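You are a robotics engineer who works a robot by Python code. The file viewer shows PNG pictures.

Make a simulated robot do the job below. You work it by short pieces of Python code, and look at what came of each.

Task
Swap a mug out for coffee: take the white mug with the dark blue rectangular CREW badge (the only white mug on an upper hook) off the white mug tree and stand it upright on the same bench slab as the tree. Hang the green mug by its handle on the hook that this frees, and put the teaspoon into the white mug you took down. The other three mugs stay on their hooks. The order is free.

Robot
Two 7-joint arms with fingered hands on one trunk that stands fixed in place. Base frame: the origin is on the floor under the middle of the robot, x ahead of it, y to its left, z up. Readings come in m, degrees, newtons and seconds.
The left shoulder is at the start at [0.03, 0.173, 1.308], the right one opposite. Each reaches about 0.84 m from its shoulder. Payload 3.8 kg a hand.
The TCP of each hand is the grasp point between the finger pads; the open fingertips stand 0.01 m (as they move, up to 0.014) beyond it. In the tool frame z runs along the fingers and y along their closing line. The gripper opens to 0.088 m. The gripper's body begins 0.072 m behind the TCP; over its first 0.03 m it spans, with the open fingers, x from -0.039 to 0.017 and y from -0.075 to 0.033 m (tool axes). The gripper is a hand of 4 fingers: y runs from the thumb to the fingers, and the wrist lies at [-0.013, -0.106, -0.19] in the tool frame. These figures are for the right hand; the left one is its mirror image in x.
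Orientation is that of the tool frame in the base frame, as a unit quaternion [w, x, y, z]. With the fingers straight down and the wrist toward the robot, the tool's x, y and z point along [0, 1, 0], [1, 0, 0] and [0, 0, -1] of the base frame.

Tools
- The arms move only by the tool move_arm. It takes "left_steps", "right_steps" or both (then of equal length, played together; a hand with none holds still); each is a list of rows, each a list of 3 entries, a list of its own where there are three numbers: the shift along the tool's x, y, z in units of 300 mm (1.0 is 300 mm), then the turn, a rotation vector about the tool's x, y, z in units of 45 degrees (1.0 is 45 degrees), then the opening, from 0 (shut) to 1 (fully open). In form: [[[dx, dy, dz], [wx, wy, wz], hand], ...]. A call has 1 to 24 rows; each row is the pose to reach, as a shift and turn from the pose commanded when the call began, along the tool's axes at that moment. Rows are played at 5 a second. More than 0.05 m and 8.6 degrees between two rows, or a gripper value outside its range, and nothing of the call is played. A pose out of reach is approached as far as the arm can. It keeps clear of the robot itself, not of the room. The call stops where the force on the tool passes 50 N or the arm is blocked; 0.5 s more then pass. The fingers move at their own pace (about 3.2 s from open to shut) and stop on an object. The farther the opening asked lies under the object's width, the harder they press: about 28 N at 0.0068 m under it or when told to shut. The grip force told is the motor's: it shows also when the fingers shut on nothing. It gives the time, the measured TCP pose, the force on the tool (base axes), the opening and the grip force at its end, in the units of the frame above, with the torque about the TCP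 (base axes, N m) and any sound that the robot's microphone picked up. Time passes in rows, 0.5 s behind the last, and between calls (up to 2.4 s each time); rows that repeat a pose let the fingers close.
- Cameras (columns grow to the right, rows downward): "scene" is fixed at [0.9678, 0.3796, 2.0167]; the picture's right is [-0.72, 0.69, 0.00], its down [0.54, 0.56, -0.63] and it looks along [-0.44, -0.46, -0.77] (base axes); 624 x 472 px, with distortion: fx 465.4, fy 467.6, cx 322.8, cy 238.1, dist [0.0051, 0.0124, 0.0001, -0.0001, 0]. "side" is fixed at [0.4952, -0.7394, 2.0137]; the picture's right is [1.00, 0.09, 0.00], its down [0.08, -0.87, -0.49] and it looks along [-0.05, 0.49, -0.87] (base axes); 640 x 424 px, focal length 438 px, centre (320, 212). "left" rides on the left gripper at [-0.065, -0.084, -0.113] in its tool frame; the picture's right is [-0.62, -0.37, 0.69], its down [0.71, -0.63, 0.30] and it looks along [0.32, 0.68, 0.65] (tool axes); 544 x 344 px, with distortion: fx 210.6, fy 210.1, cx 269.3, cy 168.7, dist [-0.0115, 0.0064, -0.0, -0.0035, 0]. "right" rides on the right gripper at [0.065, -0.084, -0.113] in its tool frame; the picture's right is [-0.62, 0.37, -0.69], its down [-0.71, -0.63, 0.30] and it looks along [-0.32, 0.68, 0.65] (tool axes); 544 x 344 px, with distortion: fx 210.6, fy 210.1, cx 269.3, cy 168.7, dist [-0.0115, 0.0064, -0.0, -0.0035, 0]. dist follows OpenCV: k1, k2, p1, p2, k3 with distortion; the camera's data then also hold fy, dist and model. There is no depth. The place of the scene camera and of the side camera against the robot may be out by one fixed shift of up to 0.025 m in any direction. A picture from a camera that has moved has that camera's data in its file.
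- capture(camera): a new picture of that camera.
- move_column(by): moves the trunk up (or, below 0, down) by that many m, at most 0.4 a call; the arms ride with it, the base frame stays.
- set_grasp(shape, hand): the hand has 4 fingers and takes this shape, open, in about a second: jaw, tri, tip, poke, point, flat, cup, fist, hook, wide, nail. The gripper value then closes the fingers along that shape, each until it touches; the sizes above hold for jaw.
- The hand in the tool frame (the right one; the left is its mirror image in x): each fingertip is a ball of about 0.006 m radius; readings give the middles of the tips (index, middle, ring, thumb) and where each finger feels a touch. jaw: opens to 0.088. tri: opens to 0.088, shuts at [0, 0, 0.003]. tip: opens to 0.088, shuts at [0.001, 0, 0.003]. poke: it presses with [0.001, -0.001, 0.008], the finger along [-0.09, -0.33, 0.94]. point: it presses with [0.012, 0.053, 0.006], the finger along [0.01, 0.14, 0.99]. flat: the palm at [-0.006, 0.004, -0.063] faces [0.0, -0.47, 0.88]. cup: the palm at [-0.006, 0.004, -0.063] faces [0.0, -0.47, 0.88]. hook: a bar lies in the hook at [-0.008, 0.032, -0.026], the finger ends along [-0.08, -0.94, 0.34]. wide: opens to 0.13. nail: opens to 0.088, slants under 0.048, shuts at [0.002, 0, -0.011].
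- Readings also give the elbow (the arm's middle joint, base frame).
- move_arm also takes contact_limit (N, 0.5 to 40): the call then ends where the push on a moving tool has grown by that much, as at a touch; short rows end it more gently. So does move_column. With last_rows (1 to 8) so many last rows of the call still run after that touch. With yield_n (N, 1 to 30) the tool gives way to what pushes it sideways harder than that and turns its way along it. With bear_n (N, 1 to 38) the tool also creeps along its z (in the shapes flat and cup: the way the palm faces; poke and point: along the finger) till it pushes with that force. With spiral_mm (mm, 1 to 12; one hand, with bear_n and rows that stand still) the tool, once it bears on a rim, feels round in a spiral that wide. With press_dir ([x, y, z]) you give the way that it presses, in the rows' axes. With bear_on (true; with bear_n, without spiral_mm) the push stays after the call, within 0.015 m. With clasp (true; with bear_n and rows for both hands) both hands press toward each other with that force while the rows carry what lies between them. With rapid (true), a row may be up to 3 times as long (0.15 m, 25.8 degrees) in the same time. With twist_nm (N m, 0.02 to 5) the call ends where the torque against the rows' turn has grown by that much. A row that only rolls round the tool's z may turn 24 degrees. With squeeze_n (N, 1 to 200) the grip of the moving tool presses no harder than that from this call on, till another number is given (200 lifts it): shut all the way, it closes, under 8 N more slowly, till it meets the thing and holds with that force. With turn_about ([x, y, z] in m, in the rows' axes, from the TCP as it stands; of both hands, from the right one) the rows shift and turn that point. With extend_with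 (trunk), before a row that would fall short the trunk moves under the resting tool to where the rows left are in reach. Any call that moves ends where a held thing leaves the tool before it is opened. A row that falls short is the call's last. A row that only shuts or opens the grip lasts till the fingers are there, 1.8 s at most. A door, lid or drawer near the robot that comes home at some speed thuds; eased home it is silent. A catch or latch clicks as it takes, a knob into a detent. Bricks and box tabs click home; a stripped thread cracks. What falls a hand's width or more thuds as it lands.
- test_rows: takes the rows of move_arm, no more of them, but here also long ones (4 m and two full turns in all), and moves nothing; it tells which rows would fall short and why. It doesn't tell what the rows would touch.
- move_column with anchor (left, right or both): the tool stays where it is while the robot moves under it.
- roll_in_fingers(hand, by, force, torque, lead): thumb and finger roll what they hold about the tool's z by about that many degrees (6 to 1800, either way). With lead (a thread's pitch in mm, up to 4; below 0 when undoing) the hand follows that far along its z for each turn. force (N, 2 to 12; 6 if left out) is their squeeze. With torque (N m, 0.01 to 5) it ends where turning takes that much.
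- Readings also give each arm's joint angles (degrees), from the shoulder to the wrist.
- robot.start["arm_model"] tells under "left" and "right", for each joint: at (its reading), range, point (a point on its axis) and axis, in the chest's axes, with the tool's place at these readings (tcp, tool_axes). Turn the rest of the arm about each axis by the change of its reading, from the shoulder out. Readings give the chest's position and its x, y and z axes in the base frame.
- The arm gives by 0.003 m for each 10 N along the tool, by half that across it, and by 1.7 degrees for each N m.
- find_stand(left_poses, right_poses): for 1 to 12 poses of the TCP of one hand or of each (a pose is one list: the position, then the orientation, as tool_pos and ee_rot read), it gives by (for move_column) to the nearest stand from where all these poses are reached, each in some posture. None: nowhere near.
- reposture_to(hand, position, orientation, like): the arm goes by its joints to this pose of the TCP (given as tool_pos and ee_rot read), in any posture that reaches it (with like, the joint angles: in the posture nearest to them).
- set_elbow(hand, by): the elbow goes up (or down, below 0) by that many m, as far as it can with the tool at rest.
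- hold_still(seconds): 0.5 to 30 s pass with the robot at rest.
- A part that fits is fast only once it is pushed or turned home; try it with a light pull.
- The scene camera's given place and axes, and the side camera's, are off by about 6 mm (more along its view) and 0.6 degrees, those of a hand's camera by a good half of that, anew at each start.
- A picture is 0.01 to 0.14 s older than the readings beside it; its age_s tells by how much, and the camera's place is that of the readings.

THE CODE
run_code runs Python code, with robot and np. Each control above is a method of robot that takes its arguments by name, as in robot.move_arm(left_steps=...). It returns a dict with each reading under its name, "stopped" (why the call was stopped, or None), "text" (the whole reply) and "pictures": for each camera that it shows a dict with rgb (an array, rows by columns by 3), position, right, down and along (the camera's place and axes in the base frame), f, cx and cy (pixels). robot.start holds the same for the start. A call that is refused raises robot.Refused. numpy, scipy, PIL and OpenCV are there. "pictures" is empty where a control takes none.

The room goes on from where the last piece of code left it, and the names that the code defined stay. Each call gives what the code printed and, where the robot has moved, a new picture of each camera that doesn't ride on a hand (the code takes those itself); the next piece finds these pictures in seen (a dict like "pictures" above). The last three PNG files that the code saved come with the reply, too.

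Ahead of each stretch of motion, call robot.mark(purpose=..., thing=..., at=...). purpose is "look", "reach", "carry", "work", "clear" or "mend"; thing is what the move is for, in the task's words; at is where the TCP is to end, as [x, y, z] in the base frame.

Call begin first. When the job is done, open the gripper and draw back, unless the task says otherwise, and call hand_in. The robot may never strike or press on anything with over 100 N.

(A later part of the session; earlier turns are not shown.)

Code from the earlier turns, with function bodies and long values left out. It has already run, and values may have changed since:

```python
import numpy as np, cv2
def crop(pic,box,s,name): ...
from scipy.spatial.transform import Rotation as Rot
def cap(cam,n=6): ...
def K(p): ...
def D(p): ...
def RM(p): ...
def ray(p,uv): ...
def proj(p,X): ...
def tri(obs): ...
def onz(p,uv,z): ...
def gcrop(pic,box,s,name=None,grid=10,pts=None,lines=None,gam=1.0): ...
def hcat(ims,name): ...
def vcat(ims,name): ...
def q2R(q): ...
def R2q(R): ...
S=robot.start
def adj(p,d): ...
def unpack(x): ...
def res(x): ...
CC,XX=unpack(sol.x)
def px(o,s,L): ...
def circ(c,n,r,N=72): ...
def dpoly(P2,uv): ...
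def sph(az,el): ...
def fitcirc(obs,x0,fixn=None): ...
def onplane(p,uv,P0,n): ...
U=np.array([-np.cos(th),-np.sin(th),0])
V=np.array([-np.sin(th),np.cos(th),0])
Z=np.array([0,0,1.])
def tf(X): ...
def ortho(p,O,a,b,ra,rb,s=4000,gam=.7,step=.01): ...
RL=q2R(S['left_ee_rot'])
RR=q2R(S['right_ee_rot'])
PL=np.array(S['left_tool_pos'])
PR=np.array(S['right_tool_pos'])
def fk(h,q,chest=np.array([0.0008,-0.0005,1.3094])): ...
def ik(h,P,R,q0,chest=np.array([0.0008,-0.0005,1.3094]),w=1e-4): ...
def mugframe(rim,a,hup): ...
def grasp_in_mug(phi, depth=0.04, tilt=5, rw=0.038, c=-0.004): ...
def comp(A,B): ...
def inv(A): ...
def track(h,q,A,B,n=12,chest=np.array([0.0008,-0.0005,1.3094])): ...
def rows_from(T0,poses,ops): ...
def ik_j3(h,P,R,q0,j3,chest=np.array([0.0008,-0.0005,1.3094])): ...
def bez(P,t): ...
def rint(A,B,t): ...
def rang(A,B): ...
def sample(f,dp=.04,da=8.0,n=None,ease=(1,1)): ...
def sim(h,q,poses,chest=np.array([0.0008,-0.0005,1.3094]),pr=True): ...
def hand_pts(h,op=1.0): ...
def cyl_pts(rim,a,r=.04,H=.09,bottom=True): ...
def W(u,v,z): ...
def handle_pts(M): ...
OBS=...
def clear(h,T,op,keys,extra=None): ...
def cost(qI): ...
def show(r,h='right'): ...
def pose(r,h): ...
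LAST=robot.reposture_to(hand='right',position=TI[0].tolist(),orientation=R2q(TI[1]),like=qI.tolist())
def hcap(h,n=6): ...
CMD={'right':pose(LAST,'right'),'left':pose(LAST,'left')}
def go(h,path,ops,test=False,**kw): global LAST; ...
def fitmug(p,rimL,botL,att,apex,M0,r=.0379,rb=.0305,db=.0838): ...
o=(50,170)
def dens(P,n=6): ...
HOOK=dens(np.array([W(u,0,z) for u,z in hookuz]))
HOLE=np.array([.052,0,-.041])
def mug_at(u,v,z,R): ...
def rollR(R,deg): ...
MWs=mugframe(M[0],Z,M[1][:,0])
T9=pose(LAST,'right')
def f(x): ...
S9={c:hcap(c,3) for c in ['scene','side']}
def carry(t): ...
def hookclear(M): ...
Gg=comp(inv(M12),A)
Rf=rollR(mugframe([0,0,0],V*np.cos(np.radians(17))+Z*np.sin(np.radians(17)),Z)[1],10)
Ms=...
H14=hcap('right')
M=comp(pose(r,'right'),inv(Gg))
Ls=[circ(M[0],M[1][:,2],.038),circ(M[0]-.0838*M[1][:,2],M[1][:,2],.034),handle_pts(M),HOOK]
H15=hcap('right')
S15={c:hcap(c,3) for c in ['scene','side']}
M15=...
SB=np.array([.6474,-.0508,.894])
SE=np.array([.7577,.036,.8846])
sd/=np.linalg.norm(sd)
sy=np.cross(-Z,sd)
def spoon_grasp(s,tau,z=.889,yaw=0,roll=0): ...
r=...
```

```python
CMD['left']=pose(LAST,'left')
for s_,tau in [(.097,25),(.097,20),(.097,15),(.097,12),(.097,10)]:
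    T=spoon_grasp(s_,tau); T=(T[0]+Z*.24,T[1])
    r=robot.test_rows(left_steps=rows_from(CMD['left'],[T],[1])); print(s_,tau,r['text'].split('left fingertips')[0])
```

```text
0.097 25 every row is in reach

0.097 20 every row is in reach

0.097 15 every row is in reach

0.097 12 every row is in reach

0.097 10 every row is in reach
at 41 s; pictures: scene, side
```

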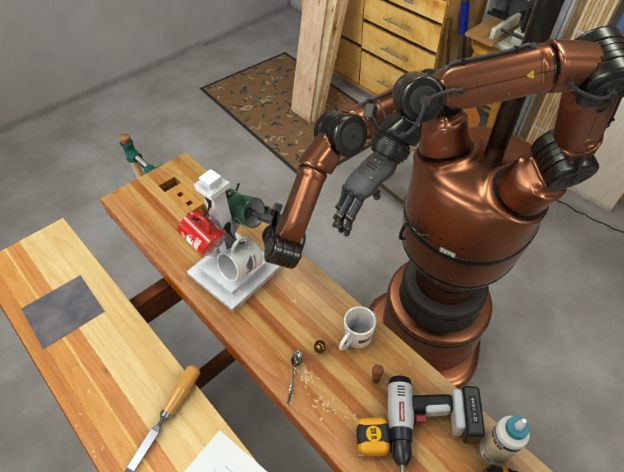

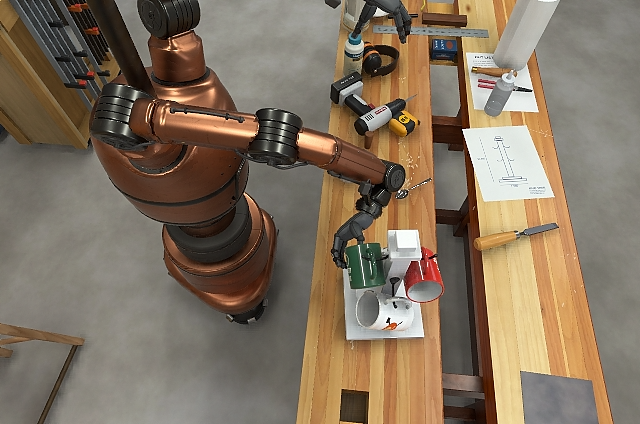

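```python
A=pose(LAST,'right'); CMD['right']=A; ax=M15[1][:,2]
PARK=np.array([.34,-.38,1.23])
p1=[(A[0]+ax*d,A[1]) for d in (.008,.024,.044,.064)]
p2=sample(lambda t:(bez([p1[-1][0],p1[-1][0]+ax*.035,[.41,-.27,1.19],PARK],t),A[1]),dp=.032,ease=(1,2))
path=p1+p2; ops=[.42]*4+list(np.linspace(.42,1,len(p2)))
cl=[clear('right',T,op,['green','trail','lhand']) for T,op in zip(path,ops)]; print(cl)
print(sim('right',np.array(LAST['right_joint angles']),path,pr=False))
r=go('right',path,ops,test=True)
if 'every row is in reach' in r['text'] and min(min(c.values()) for c in cl)>.003:
    robot.mark(purpose='clear',thing='green mug',at=PARK.tolist())
    r=go('right',path,ops)
    S16={c:hcap(c,4) for c in ['scene','side','left']}
    Ls=[circ(MWs[0],Z,.038),handle_pts(MWs)]
    def cambox(T,h='left'):
        sx=-1 if h=='left' else 1
        c=np.array([sx*.065,-.084,-.113]); a=np.array([-.62,-.37*-sx,.69*-sx]); b=np.array([-sx*.71,-.63,.3]); d=np.array([-sx*.32,.68,.65])
        P=np.array([c+a*i*.016+b*j*.011+d*k for k in(0,-.02) for i,j in[(-1,-1),(1,-1),(1,1),(-1,1),(-1,-1)]])
        return T[0]+P@T[1].T
    hcat([gcrop(S16['scene'],(330,295,390,360),9,lines=Ls),gcrop(S16['side'],(325,135,390,195),9,lines=Ls)],'a.png')
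    hcat([gcrop(CC['scene'],(350,85,410,145),10,lines=[cambox((PL,RL))],gam=.7),gcrop(CC['side'],(150,45,210,105),10,lines=[cambox((PR,RR),'right')],gam=.7),gcrop(S9['side'],(345,150,400,200),10,lines=[cambox(T9,'right')],gam=.7)],'b.png')
```

```text
[{'green': 0.013, 'trail': 0.063, 'lhand': 0.226}, {'green': 0.015, 'trail': 0.068, 'lhand': 0.214}, {'green': 0.018, 'trail': 0.074, 'lhand': 0.199}, {'green': 0.029, 'trail': 0.081, 'lhand': 0.185}, {'green': 0.04, 'trail': 0.092, 'lhand': 0.175}, {'green': 0.058, 'trail': 0.121, 'lhand': 0.159}, {'green': 0.071, 'trail': 0.148, 'lhand': 0.146}, {'green': 0.085, 'trail': 0.175, 'lhand': 0.135}, {'green': 0.102, 'trail': 0.2, 'lhand': 0.131}, {'green': 0.12, 'trail': 0.217, 'lhand': 0.134}, {'green': 0.139, 'trail': 0.23, 'lhand': 0.143}, {'green': 0.158, 'trail': 0.242, 'lhand': 0.159}, {'green': 0.162, 'trail': 0.249, 'lhand': 0.171}, {'green': 0.163, 'trail': 0.253, 'lhand': 0.178}]
[  7.51846662  35.88899707   6.39820113 118.36395142 109.19836803
 -96.72368775 105.4768915 ]
every row is in reach
right fingertips at the last pose, as now bent (base frame): [[0.317, -0.387, 1.218], [0.326, -0.384, 1.207], [0.334, -0.38, 1.196], [0.359, -0.381, 1.244]]
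stopped None t 44.1
  right_tool_pos [0.3402, -0.3793, 1.2295]
  right_ee_rot [0.267, 0.355, -0.631, 0.636]
  right_force [-1.1, 0.5, -1.1]
  right_torque [0.02, -0.01, 0.0]
  right_grip_width 0.0811
  right_grip_force 0.0
  right_shape jaw
  right_fingertips [[0.004, 0.0458, 0.0032], [-0.0099, 0.0493, 0.0023], [-0.0247, 0.0495, -0.0003], [0.0006, -0.0497, 0.0006]]
  right_joint angles [2.6, 35.3, 0.5, 118.6, 110.7, -93.8, 104.2]
  right_elbow [0.2449, -0.267, 1.5319]
  right joints allow a turn about the tool's z of [70.0, -170.0]
  chest position [0.0009, -0.0005, 1.3089]
  err [ 0.0002  0.0007 -0.0005] 0.0
at 44 s; pictures: scene, side, a.png, b.png
```

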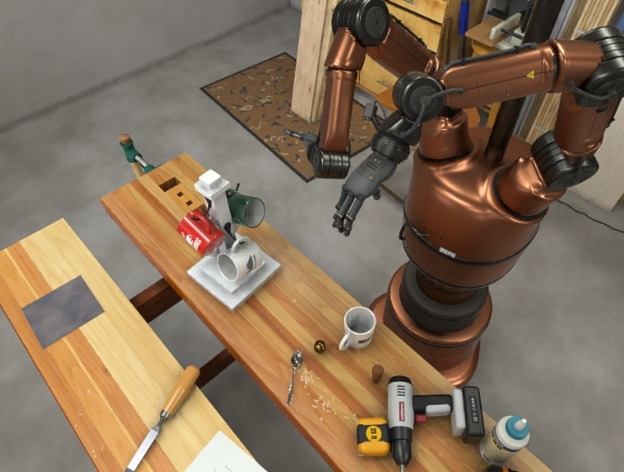

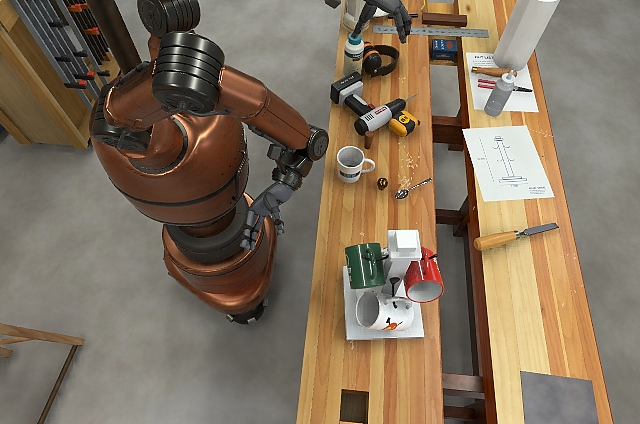

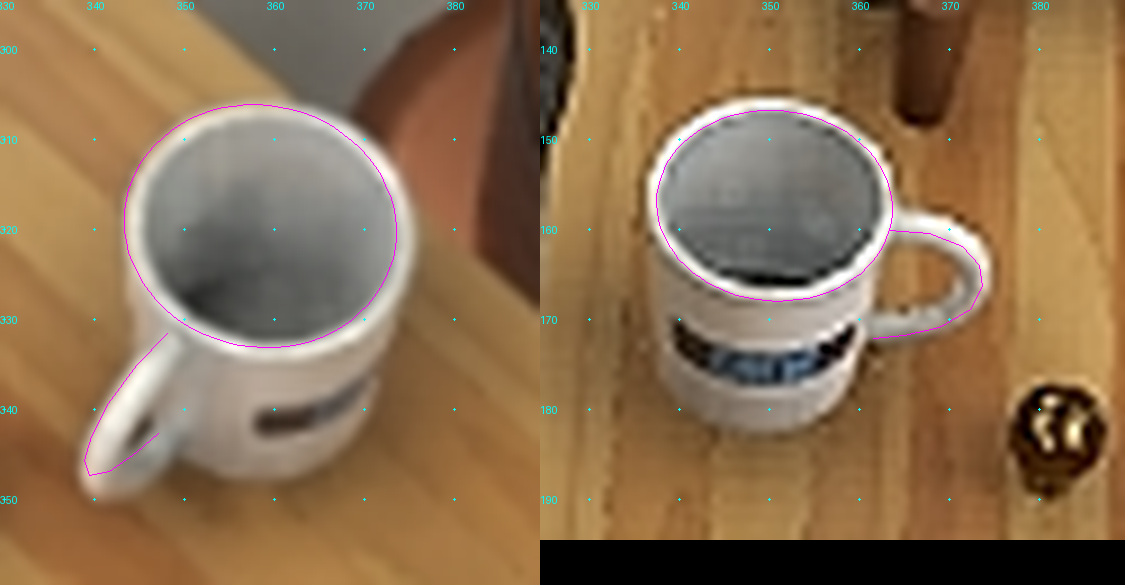

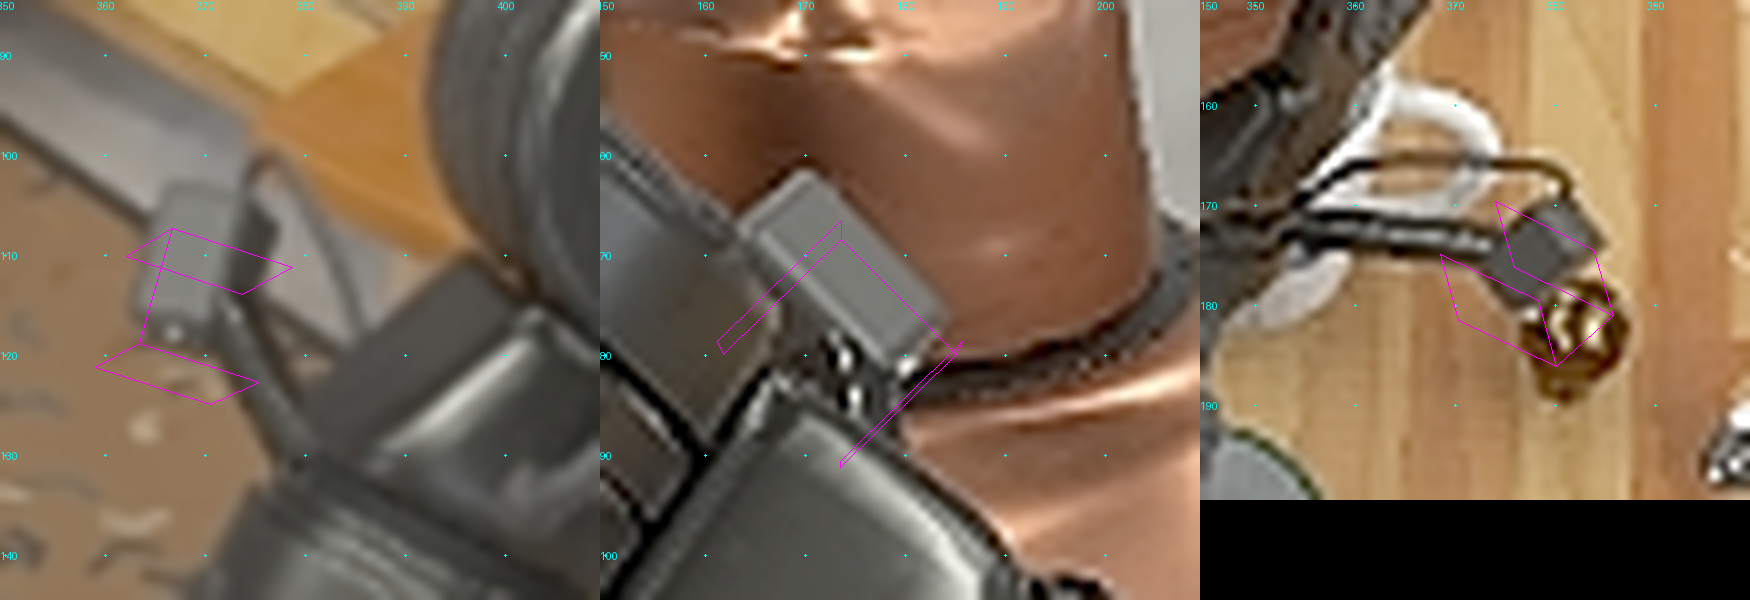

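```python
_hp=hand_pts
def hand_pts(h,op=1.0):
    L=_hp('right',op)[:-2]; c=np.array([.065,-.084,-.113]); d=np.array([-.32,.68,.65])
    L=np.vstack([L]+[np.r_[c+d*k,r_] for k,r_ in[(-.008,.011),(-.018,.011),(-.027,.011),(-.038,.005)]]+[np.r_[(c-d*.01)*t+(1-t)*np.array([.015,-.06,-.12]),.005] for t in(.25,.5,.75)])
    if h=='left': L[:,0]*=-1
    return L
MWs=mugframe([.505,.0265,.972],Z,MWs[1][:,0]); OBS['white']=np.vstack([cyl_pts(MWs[0],Z),cyl_pts(MWs[0],Z,r=.036)]); 
OBS['whandle']=np.vstack([dens(handle_pts(MWs))+d for d in np.vstack([np.eye(3),-np.eye(3)])*.005])
OBS['knob']=np.vstack([circ(XX['knob']+Z*.0165*np.sin(a),Z,.0165*np.cos(a),16) for a in np.linspace(-1,1.5,7)])
OBS['peg']=cyl_pts([.5555,.1377,.94],Z,r=.012,H=.058)
print('drill',[np.round(tri([(CC['side'],a),(CC['scene'],b)])[0],3) for a,b in [((376,116),(402,410)),((346,81),(474,410)),((355,30),(528,421)),((406,118),(372,436))]])
OBS['drill']=np.array([[x,y,.955] for x in np.arange(.53,.67,.01) for y in np.arange(.17,.33,.01)]+[[x,y,.975] for x in np.arange(.42,.54,.01) for y in np.arange(.26,.38,.01)])
ch=np.array([0.0008,-0.0005,1.3094-.23]); ql0=np.array(LAST['left_joint angles'])
for s_,tau,yaw in [(.097,15,0),(.097,13,8),(.097,12,12),(.1,13,12),(.1,10,20),(.097,18,0)]:
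    T=spoon_grasp(s_,tau,yaw=yaw); q,e1,e2,_=track('left',ql0,(PL-Z*.23,RL),T,chest=ch)
    print(s_,tau,yaw,np.round(q),round(e1,4),np.round(fk('left',q,ch)[2][[3,5]],3).tolist(),clear('left',T,.2,['white','whandle','knob','peg']))
s_=.098; TS=spoon_grasp(s_,13,yaw=10); qS=track('left',ql0,(PL-Z*.23,RL),TS,chest=ch)[0]
def insert_pose(psi,theta,tau,Pp):
    e=sph(np.radians(psi),0); y=np.cross(-Z,e); R=np.column_stack([e,y,-Z])@Rot.from_rotvec([0,np.radians(tau-0),0]).as_matrix()
    R=Rot.from_rotvec(np.cross(e,Z)*np.radians(theta)).as_matrix()@R
    return Pp-R@np.array([-.002,0,-.011]),R
for psi in [-30,0,30,60,85,110]:
    e=sph(np.radians(psi),0); T=insert_pose(psi,62,13,MWs[0]+e*.02+Z*.012); q,e1,e2,an=track('left',qS,TS,T,chest=ch)
    print(psi,np.round(T[1][:,2],2),np.round(q),round(e1,4),round(an),np.round(fk('left',q,ch)[2][[3,5]],3).tolist(),clear('left',T,.1,['white','whandle','knob','peg','drill']))
```

```text
drill [array([0.579, 0.239, 0.917]), array([0.472, 0.355, 0.947]), array([0.484, 0.44 , 1.085]), array([0.675, 0.231, 0.926])]
0.097 15 0 [  0.  79.  30.  37. -43.  38. -38.] 0.0 [[0.353, 0.169, 1.114], [0.633, 0.072, 1.065]] {'white': 0.028, 'whandle': 0.02, 'knob': 0.049, 'peg': 0.094}
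0.097 13 8 [ -2.  78.  25.  39. -44.  36. -25.] 0.0 [[0.352, 0.163, 1.122], [0.629, 0.064, 1.067]] {'white': 0.032, 'whandle': 0.029, 'knob': 0.046, 'peg': 0.097}
0.097 12 12 [ -3.  77.  22.  39. -44.  35. -19.] 0.0 [[0.351, 0.16, 1.126], [0.628, 0.059, 1.067]] {'white': 0.036, 'whandle': 0.035, 'knob': 0.046, 'peg': 0.098}
0.1 13 12 [ -3.  78.  22.  39. -45.  35. -19.] 0.0 [[0.351, 0.158, 1.125], [0.628, 0.059, 1.067]] {'white': 0.036, 'whandle': 0.034, 'knob': 0.044, 'peg': 0.098}
0.1 10 20 [ -5.  77.  18.  38. -44.  35.  -8.] 0.0 [[0.35, 0.151, 1.128], [0.627, 0.053, 1.068]] {'white': 0.048, 'whandle': 0.049, 'knob': 0.047, 'peg': 0.102}
0.097 18 0 [  0.  77.  28.  42. -46.  33. -34.] 0.0 [[0.352, 0.173, 1.124], [0.626, 0.067, 1.064]] {'white': 0.023, 'whandle': 0.014, 'knob': 0.044, 'peg': 0.092}
-30 [ 0.84 -0.48 -0.26] [  6.  40.   2. 113. -87. -53. -58.] 0.0 97 [[0.264, 0.271, 1.282], [0.429, 0.193, 1.044]] {'white': 0.001, 'whandle': 0.014, 'knob': 0.082, 'peg': 0.072, 'drill': 0.037}
0 [ 0.97  0.   -0.26] [-43.  49. -45. 129. -33. -71. -62.] 0.0 77 [[0.237, 0.09, 1.316], [0.356, 0.132, 1.044]] {'white': 0.0, 'whandle': 0.013, 'knob': 0.079, 'peg': 0.094, 'drill': 0.099}
30 [ 0.84  0.48 -0.26] [-80.  88. -73. 131.   3. -53. -19.] 0.0 64 [[0.117, -0.12, 1.188], [0.323, 0.044, 1.044]] {'white': 0.001, 'whandle': 0.009, 'knob': 0.085, 'peg': 0.083, 'drill': 0.115}
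60 [ 0.48  0.84 -0.26] [-91. 107. -81. 118. -29.  -5.  38.] 0.0 63 [[0.061, -0.15, 1.093], [0.339, -0.05, 1.044]] {'white': 0.001, 'whandle': 0.013, 'knob': 0.084, 'peg': 0.082, 'drill': 0.108}
85 [ 0.08  0.96 -0.26] [-66.  70. -41.  99. -70.  59.  60.] 0.0 71 [[0.178, -0.058, 1.253], [0.387, -0.113, 1.044]] {'white': 0.001, 'whandle': 0.012, 'knob': 0.085, 'peg': 0.079, 'drill': 0.11}
110 [-0.33  0.91 -0.26] [-52.  74. -30.  75. -58.  88.  51.] 0.0 85 [[0.24, -0.033, 1.216], [0.456, -0.15, 1.044]] {'white': 0.0, 'whandle': 0.013, 'knob': 0.08, 'peg': 0.084, 'drill': 0.109}
at 44 s; pictures: none, as the robot has not moved
```

```python
NP=np.array([-.002,0,-.011])
def spoon_carry(TS,psi,theta=62,tau=13,n=14):
    e=sph(np.radians(psi),0); T=insert_pose(psi,theta,tau,MWs[0]+e*.022+Z*.02); Tup=(T[0]+Z*.09+e*.02,T[1])
    f=lambda t:(bez([TS[0],TS[0]+Z*.12-np.array([.02,0,0]),Tup[0]+Z*.03+np.array([.04,0,0]),Tup[0]],t),rint(TS[1],T[1],np.clip((t-.15)/.8,0,1)))
    return sample(f,n=n),T
for psi in [-30,-15,0,15,30,45,70]:
    p,T=spoon_carry(TS,psi)
    r=robot.test_rows(left_steps=rows_from(CMD['left'],[(a+Z*.23,b) for a,b in [TS]+p+[T]],[1]*24)); print(psi,r['text'].split('left fingertips')[0].strip(),np.round(sim('left',qS,p+[T],chest=ch,pr=False)))
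p,T=spoon_carry(TS,0); sim('left',qS,p+[T],chest=ch)
```

```text
-30 every row is in reach [  57.   85.   83.  113.  -68.   24. -112.]
-15 every row is in reach [ -2.  37.  -4. 123. -60. -52. -73.]
0 every row is in reach [-38.  43. -38. 129. -34. -66. -67.]
15 every row is in reach [-65.  64. -62. 132. -11. -69. -44.]
30 every row is in reach [ -20.   41.    1.  131. -162.   69.   75.]
45 every row is in reach [ -38.   46.  -12.  126. -139.   69.   80.]
70 every row is in reach [ -51.   55.  -20.  111. -102.   69.   72.]
[0.724 0.013 0.896] [ -2  75  23  42 -44  35 -20] 0.0 0.0 [0.625 0.061 1.083] [0.349 0.165 1.139]
[0.714 0.014 0.929] [ -3  69  22  48 -44  36 -18] 0.0 0.0 [0.615 0.062 1.116] [0.342 0.175 1.169]
[0.704 0.015 0.954] [ -3  62  20  59 -48  29 -15] 0.0 0.0 [0.592 0.062 1.134] [0.33  0.189 1.204]
[0.692 0.016 0.977] [ -4  55  17  68 -52  22 -13] 0.0 0.0 [0.568 0.064 1.149] [0.314 0.197 1.236]
[0.679 0.017 0.998] [ -7  49  12  77 -56  15 -10] 0.0 0.0 [0.543 0.067 1.161] [0.295 0.199 1.265]
[0.665 0.018 1.018] [-13  44   3  85 -60   7  -7] 0.0 0.0 [0.518 0.072 1.17 ] [0.273 0.192 1.294]
[0.65  0.02  1.036] [-23  40 -12  92 -56  -4  -9] 0.0001 0.1 [0.494 0.078 1.177] [0.248 0.17  1.32 ]
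[0.635 0.021 1.052] [-32  37 -23  98 -49 -12 -18] 0.0001 0.0 [0.471 0.085 1.18 ] [0.226 0.155 1.338]
[0.62  0.023 1.065] [-37  35 -30 104 -44 -20 -26] 0.0 0.0 [0.449 0.092 1.181] [0.209 0.15  1.35 ]
[0.606 0.024 1.075] [-41  33 -34 109 -42 -26 -35] 0.0 0.0 [0.43  0.101 1.178] [0.195 0.151 1.358]
[0.592 0.025 1.082] [-43  32 -37 114 -41 -33 -42] 0.0 0.0 [0.413 0.11  1.172] [0.186 0.154 1.364]
[0.579 0.026 1.086] [-44  30 -39 118 -41 -39 -49] 0.0 0.0 [0.398 0.12  1.163] [0.181 0.157 1.366]
[0.568 0.026 1.085] [-43  30 -40 121 -42 -46 -56] 0.0 0.0 [0.387 0.129 1.15 ] [0.182 0.159 1.366]
[0.558 0.026 1.081] [-44  30 -40 124 -42 -49 -59] 0.0 0.0 [0.378 0.132 1.142] [0.181 0.159 1.367]
[0.538 0.026 0.991] [-38  43 -38 129 -34 -66 -67] 0.0 0.0 [0.358 0.132 1.052] [0.236 0.124 1.326]
at 48 s; pictures: scene, side
```

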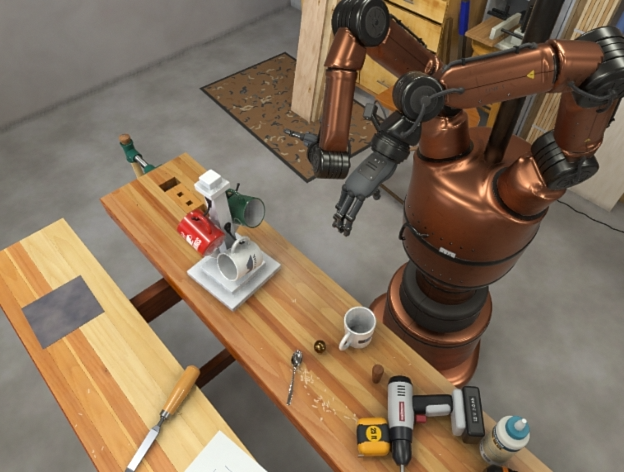

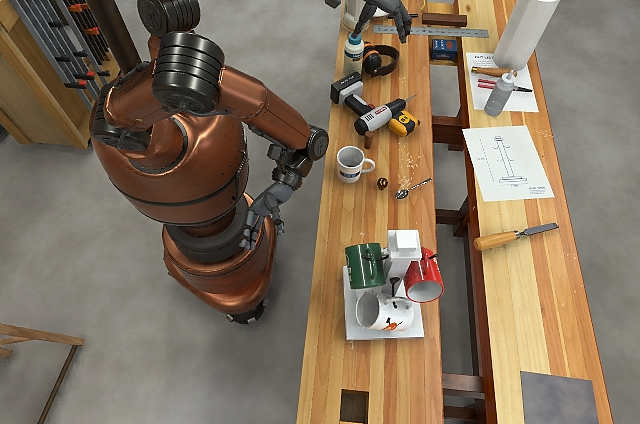

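```python
robot.mark(purpose='reach',thing='teaspoon',at=TS[0].tolist())
LAST=robot.move_column(by=-.23); print(LAST['stopped'],LAST['chest position'])
if LAST['stopped'] is None:
    LAST=robot.set_grasp(shape='nail',hand='left'); show(LAST,'left')
    L1=hcap('left')
    CMD['left']=A=pose(LAST,'left'); CMD['right']=pose(LAST,'right')
    PS=(TS[0]+Z*.04,TS[1])
    path=sample(lambda t:(bez([A[0],[.66,.014,1.09],PS[0]+Z*.06-np.array([.01,0,0]),PS[0]],t),rint(A[1],PS[1],min(1,t*1.15))),dp=.03,ease=(1,2))
    print(len(path),min(min(clear('left',T,1,['white','whandle','knob']).values()) for T in path))
    r=go('left',path,.25,test=True)
    if 'every row is in reach' in r['text']:
        r=go('left',path,np.interp(np.arange(len(path)),[-1,len(path)-3],[1,.25]))
        L2=hcap('left'); S17={c:hcap(c,4) for c in ['scene','side']}
        vcat([gcrop(L1,(0,0,544,344),2,grid=50,lines=[np.array([SB,SE])]),gcrop(L2,(0,0,544,344),2,grid=50,lines=[np.array([SB,SE])])],'a.png')
```

```text
None [-0.0001, -0.0004, 1.0785]
stopped None t 52.1
  left_tool_pos [0.538, 0.0159, 1.1666]
  left_ee_rot [0.0, 0.707, 0.707, 0.0]
  left_force [0.3, -0.5, 0.0]
  left_torque [-0.01, -0.01, -0.04]
  left_grip_width 0.0858
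  left_grip_force 0.0
  left_shape nail
  left_fingertips [[0.0006, 0.0483, 0.0019], [0.0085, -0.0035, -0.0383], [0.0216, -0.006, -0.0436], [-0.0001, -0.0502, 0.0013]]
  left_joint angles [-29.1, 25.4, 1.2, 83.7, -43.3, 52.7, 44.7]
  left_elbow [0.1786, 0.1941, 1.3641]
  chest position [-0.0002, -0.0004, 1.0783]
13 0.06
every row is in reach
left fingertips at the last pose, as now bent (base frame): [[0.763, -0.017, 0.917], [0.724, 0.015, 0.959], [0.729, 0.026, 0.968], [0.69, 0.048, 0.918]]
stopped None t 55.3
  left_tool_pos [0.7273, 0.0157, 0.9186]
  left_ee_rot [-0.046, 0.907, 0.405, 0.103]
  left_force [-0.4, -0.8, 0.8]
  left_torque [-0.03, 0.01, -0.03]
  left_grip_width 0.022
  left_grip_force 0.0
  left_shape nail
  left_fingertips [[-0.0025, 0.0153, -0.0104], [0.0092, -0.0034, -0.0406], [0.021, -0.0051, -0.0476], [-0.0004, -0.0181, -0.012]]
  left_joint angles [-4.4, 73.4, 20.1, 39.0, -38.4, 38.0, -23.7]
  left_elbow [0.3462, 0.1603, 1.1464]
  left joints allow a turn about the tool's z of [10.0, -70.0]
  chest position [-0.0002, -0.0003, 1.0784]
  err [-0.0001  0.0026 -0.0001] 0.09
at 56 s; pictures: scene, side, a.png
```

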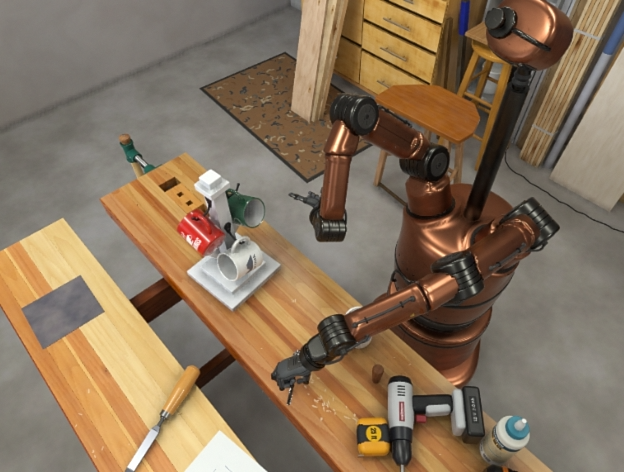

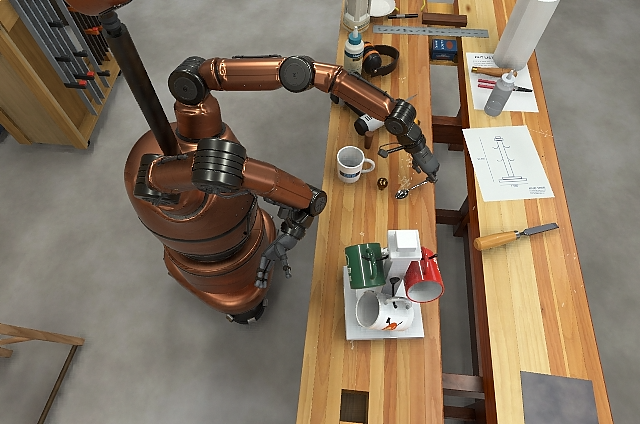

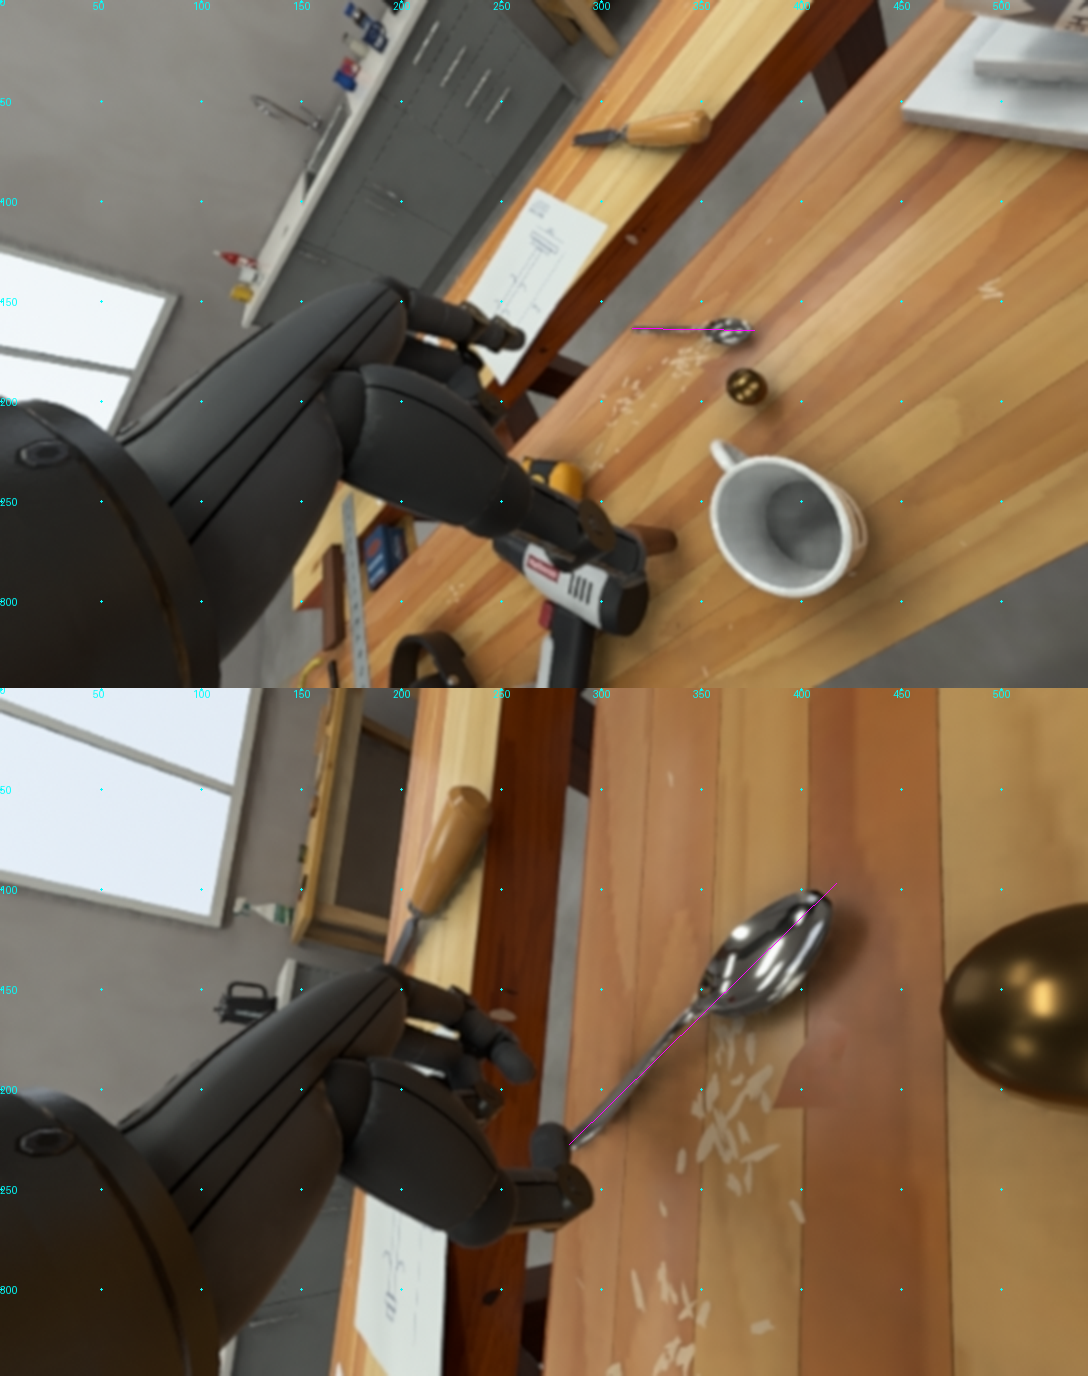

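```python
TL=pose(LAST,'left'); tp=TL[0]+np.array([[-.002,.0158,-.0105],[-.0008,-.0178,-.0115]])@TL[1].T; print(tp)
Ls=[circ(t,t-L2['position'],.006) for t in tp]
gcrop(L2,(220,90,430,280),5.5,'a.png',lines=Ls,gam=.7)
O=SB*[1,1,0]
vcat([ortho(L2,O,sd,-Z,(-.01,.15),(-.915,-.865),s=8000),ortho(CC['side'],O,sd,-Z,(-.01,.15),(-.915,-.865),s=8000),ortho(L1,O+Z*.889,sd,sy,(-.01,.15),(-.02,.02),s=8000),ortho(CC['scene'],O+Z*.889,sd,sy,(-.01,.15),(-.02,.02),s=8000)],'b.png')
```

```text
[[0.73619198 0.00194872 0.92838392]
 [0.71180459 0.02508111 0.92962801]]
at 56 s; pictures: a.png, b.png
```

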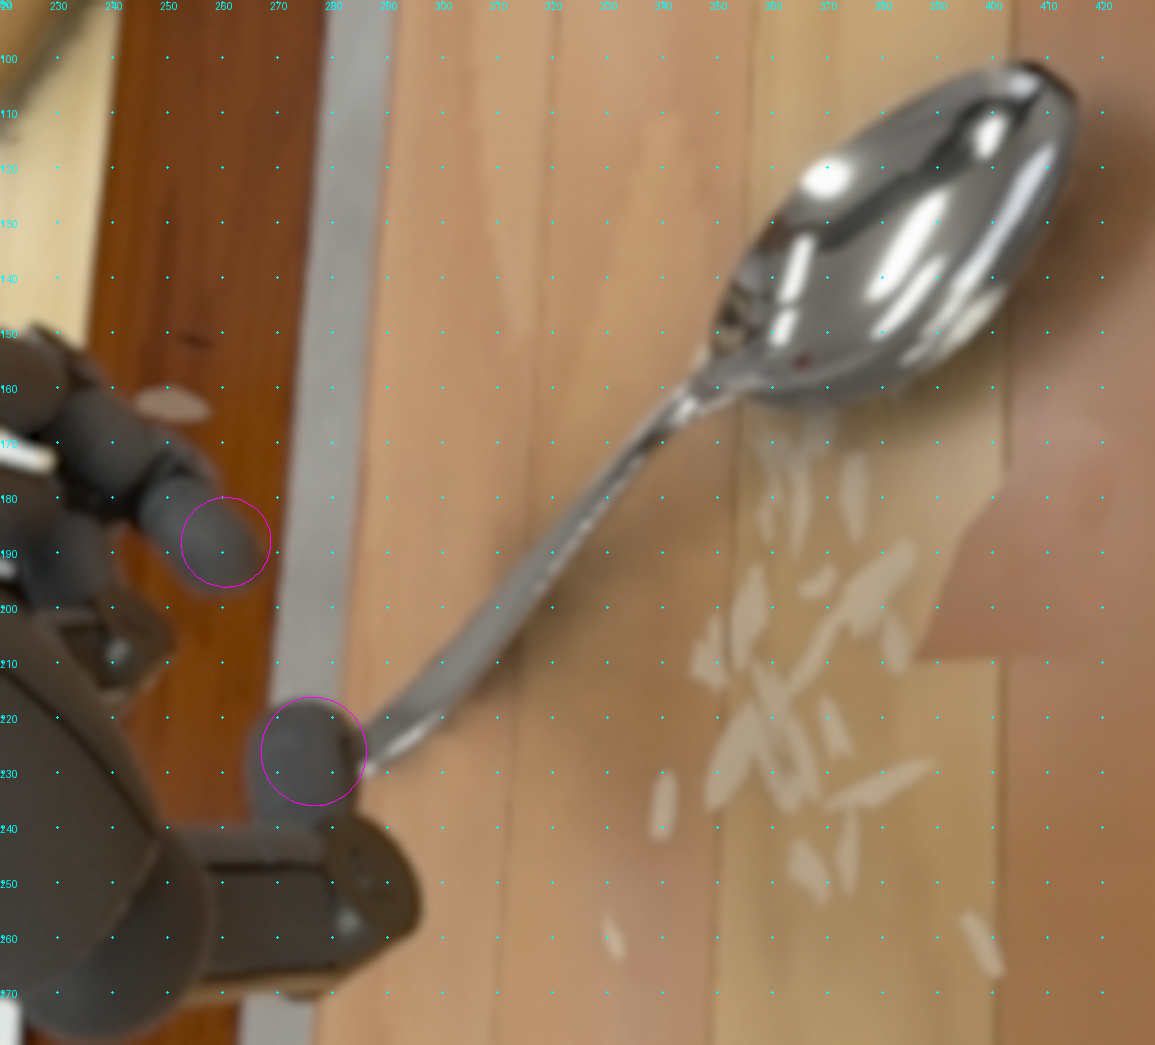

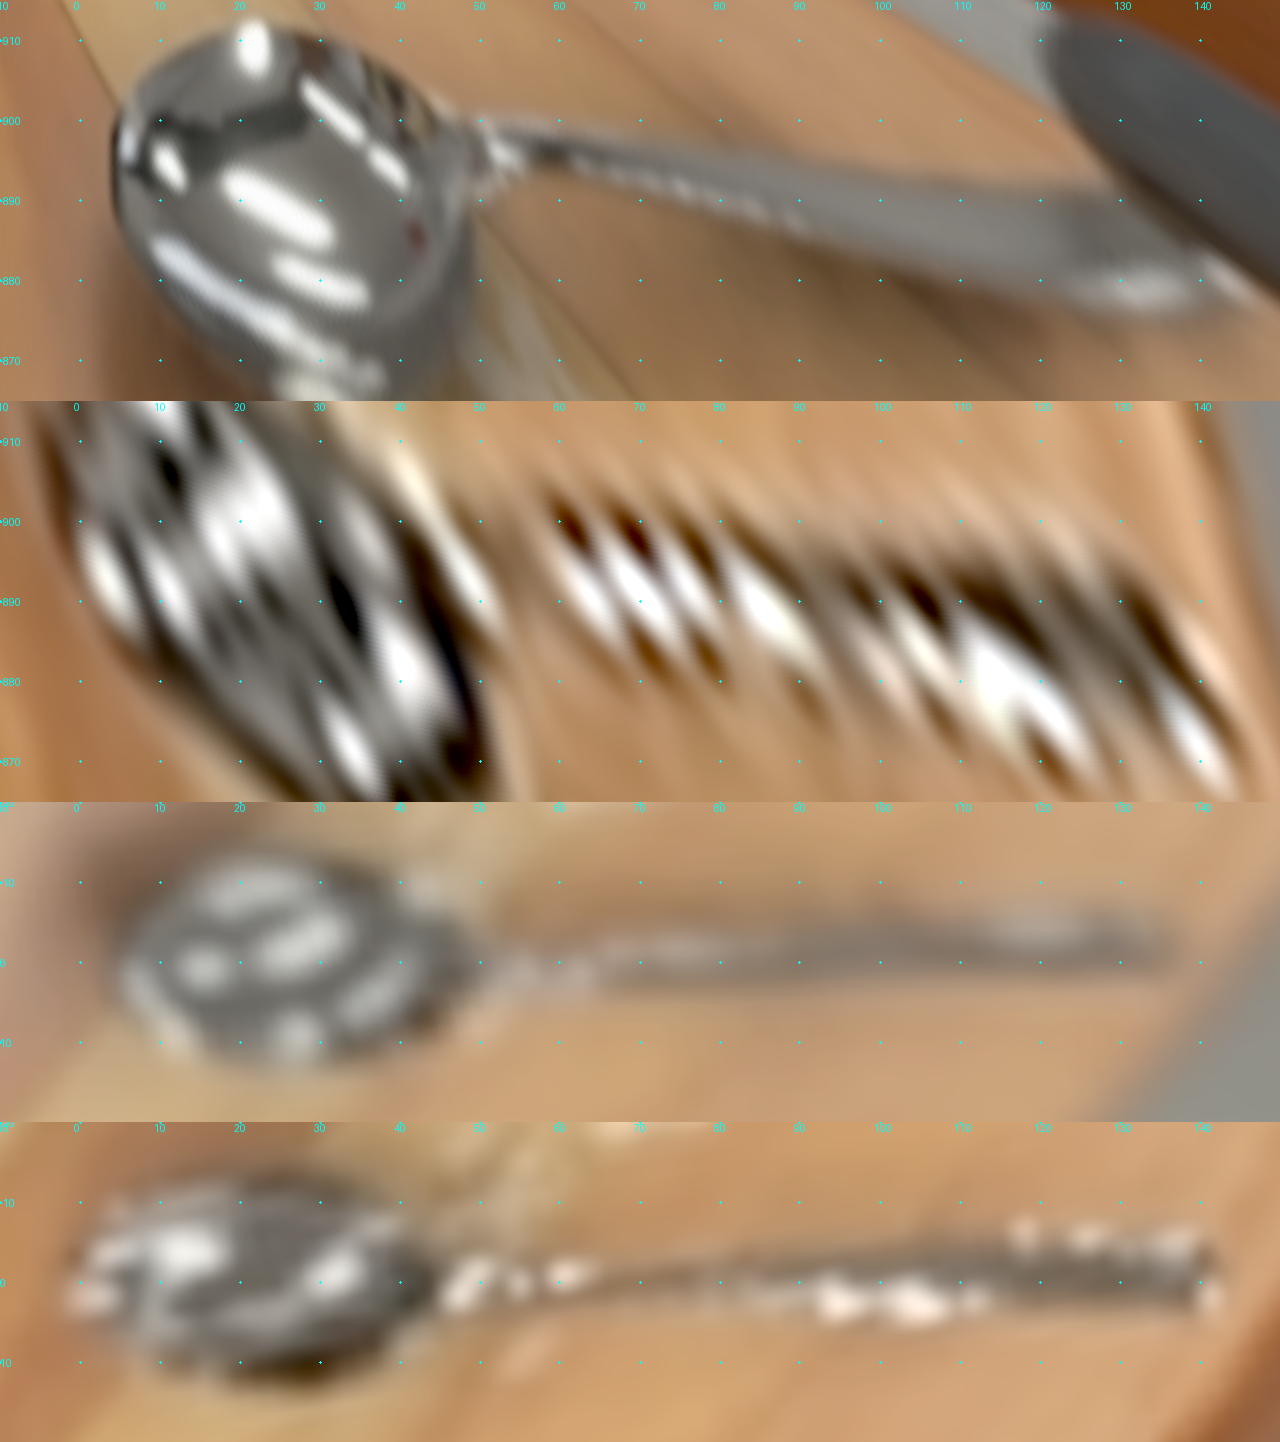

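```python
CMD['left']=A=pose(LAST,'left')
NPm=np.array([-.0015,-.0007,-.011]); Pp=SB+sd*.097; Pp[2]=.888
TS=(Pp-TS[1]@NPm,TS[1])
path=[(TS[0]+Z*z,TS[1]) for z in (.033,.024,.015,.008,.004,.002,0,-.002,-.004)]
r=go('left',path,.25,contact_limit=3)
L3=hcap('left'); TL=pose(LAST,'left'); tp=TL[0]+np.array([[-.002,.0158,-.0105],[-.0008,-.0178,-.0115]])@TL[1].T; print(tp)
gcrop(L3,(200,40,430,280),4.5,'a.png',gam=.7)
```

```text
stopped stopped in row 9 (left hand): the force on the tool changed by as much as was asked; the commanded pose now lies on the row's line, as far along as the tool got t 60.6
  left_tool_pos [0.7263, 0.0099, 0.8776]
  left_ee_rot [-0.046, 0.907, 0.406, 0.103]
  left_force [0.6, 0.4, 1.8]
  left_torque [-0.01, 0.02, 0.02]
  left_grip_width 0.0216
  left_grip_force 0.1
  left_shape nail
  left_fingertips [[-0.0018, 0.0167, -0.0097], [0.0066, -0.0026, -0.039], [0.0211, -0.0061, -0.0457], [-0.0017, -0.0186, -0.0104]]
  left_touch [[-0.0045, 0.0145, -0.0039], None, None, None]
  left_joint angles [-3.9, 77.3, 18.9, 38.7, -38.8, 34.0, -23.2]
  left_elbow [0.352, 0.1534, 1.1256]
  left joints allow a turn about the tool's z of [10.0, -70.0]
  chest position [-0.0003, -0.0004, 1.0783]
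  stopped in row 9 (left hand) the force on the tool changed by as much as was asked; the commanded pose now lies on the row's line, as far along as the tool got
  err [-0.0005 -0.0018  0.004 ] 0.06
[[ 0.73521601 -0.00383311  0.88738757]
 [ 0.71078658  0.01925526  0.88862465]]
at 61 s; pictures: scene, side, a.png
```

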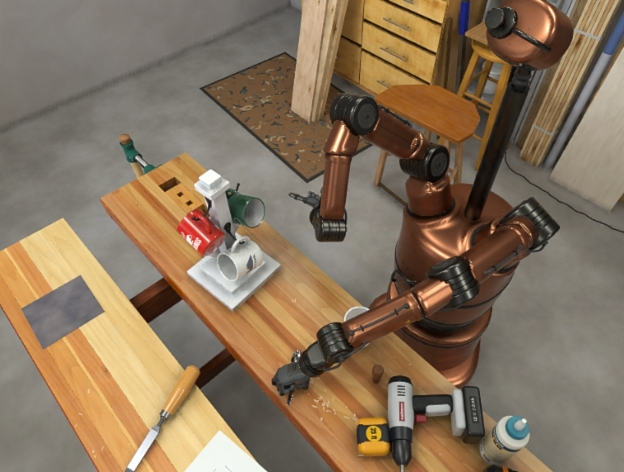

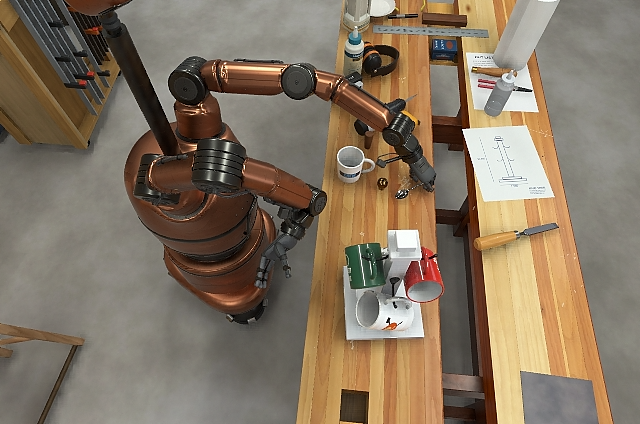

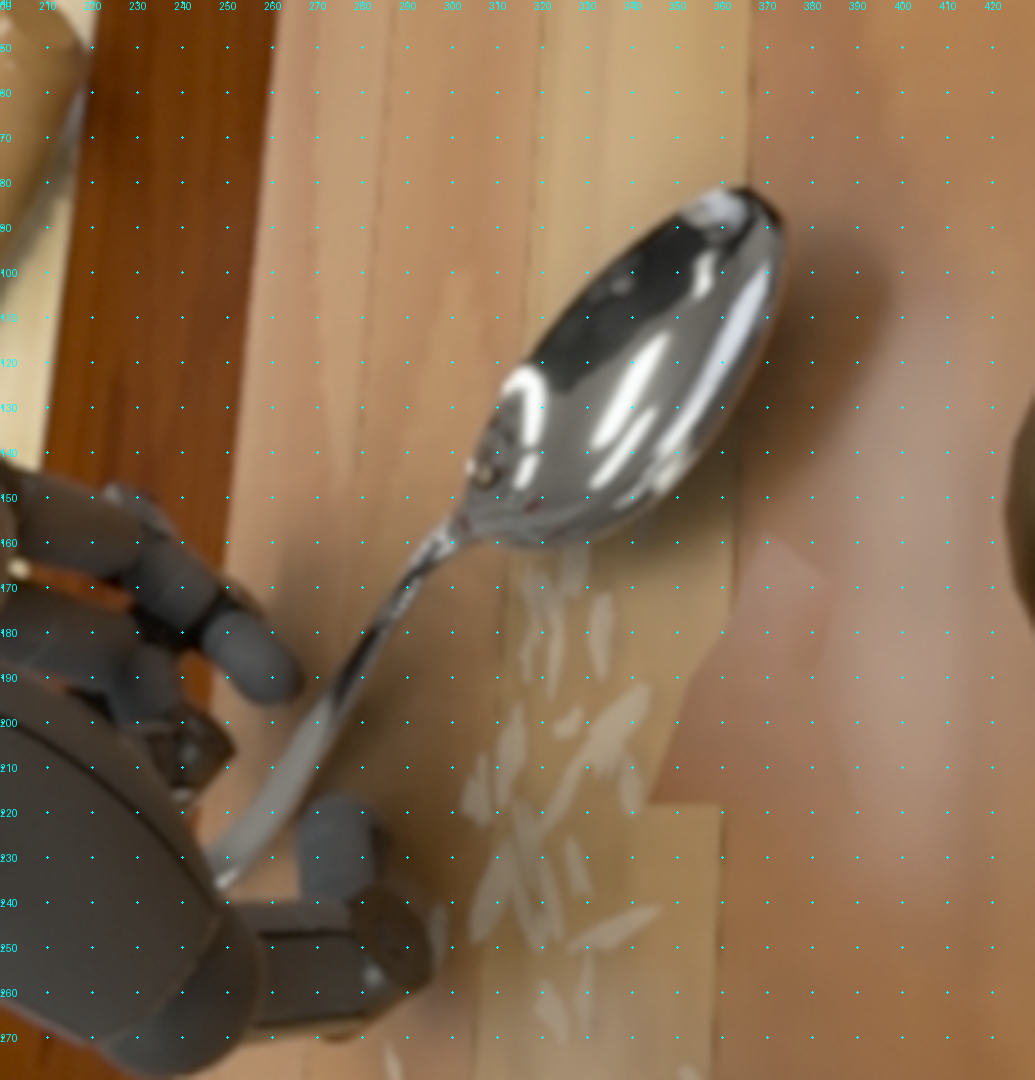

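```python
A=CMD['left']
r=go('left',[A],0.0,squeeze_n=5,bear_n=3,press_dir=(A[1].T@-Z).tolist())
L4=hcap('left'); gcrop(L4,(200,40,430,280),4.5,'a.png',gam=.7)
```

```text
stopped None t 64.4
  left_tool_pos [0.7266, 0.0105, 0.876]
  left_ee_rot [-0.046, 0.907, 0.406, 0.103]
  left_force [-0.2, -0.3, 2.3]
  left_torque [0.01, 0.05, 0.02]
  left_grip_width 0.0049
  left_grip_force 2.6
  left_shape nail
  left_fingertips [[-0.0026, 0.0041, -0.0119], [0.0069, -0.0027, -0.0425], [0.0208, -0.0063, -0.0496], [-0.0013, -0.013, -0.0123]]
  left_touch [[-0.0031, 0.0025, -0.0104], None, None, [-0.0031, -0.0076, -0.012]]
  left_joint angles [-3.8, 77.2, 18.8, 39.0, -38.8, 33.9, -23.1]
  left_elbow [0.3508, 0.1554, 1.1255]
  left joints allow a turn about the tool's z of [10.0, -70.0]
  chest position [-0.0002, -0.0004, 1.0783]
  err [ 0.0003  0.0006 -0.0016] 0.0
at 64 s; pictures: scene, side, a.png
```

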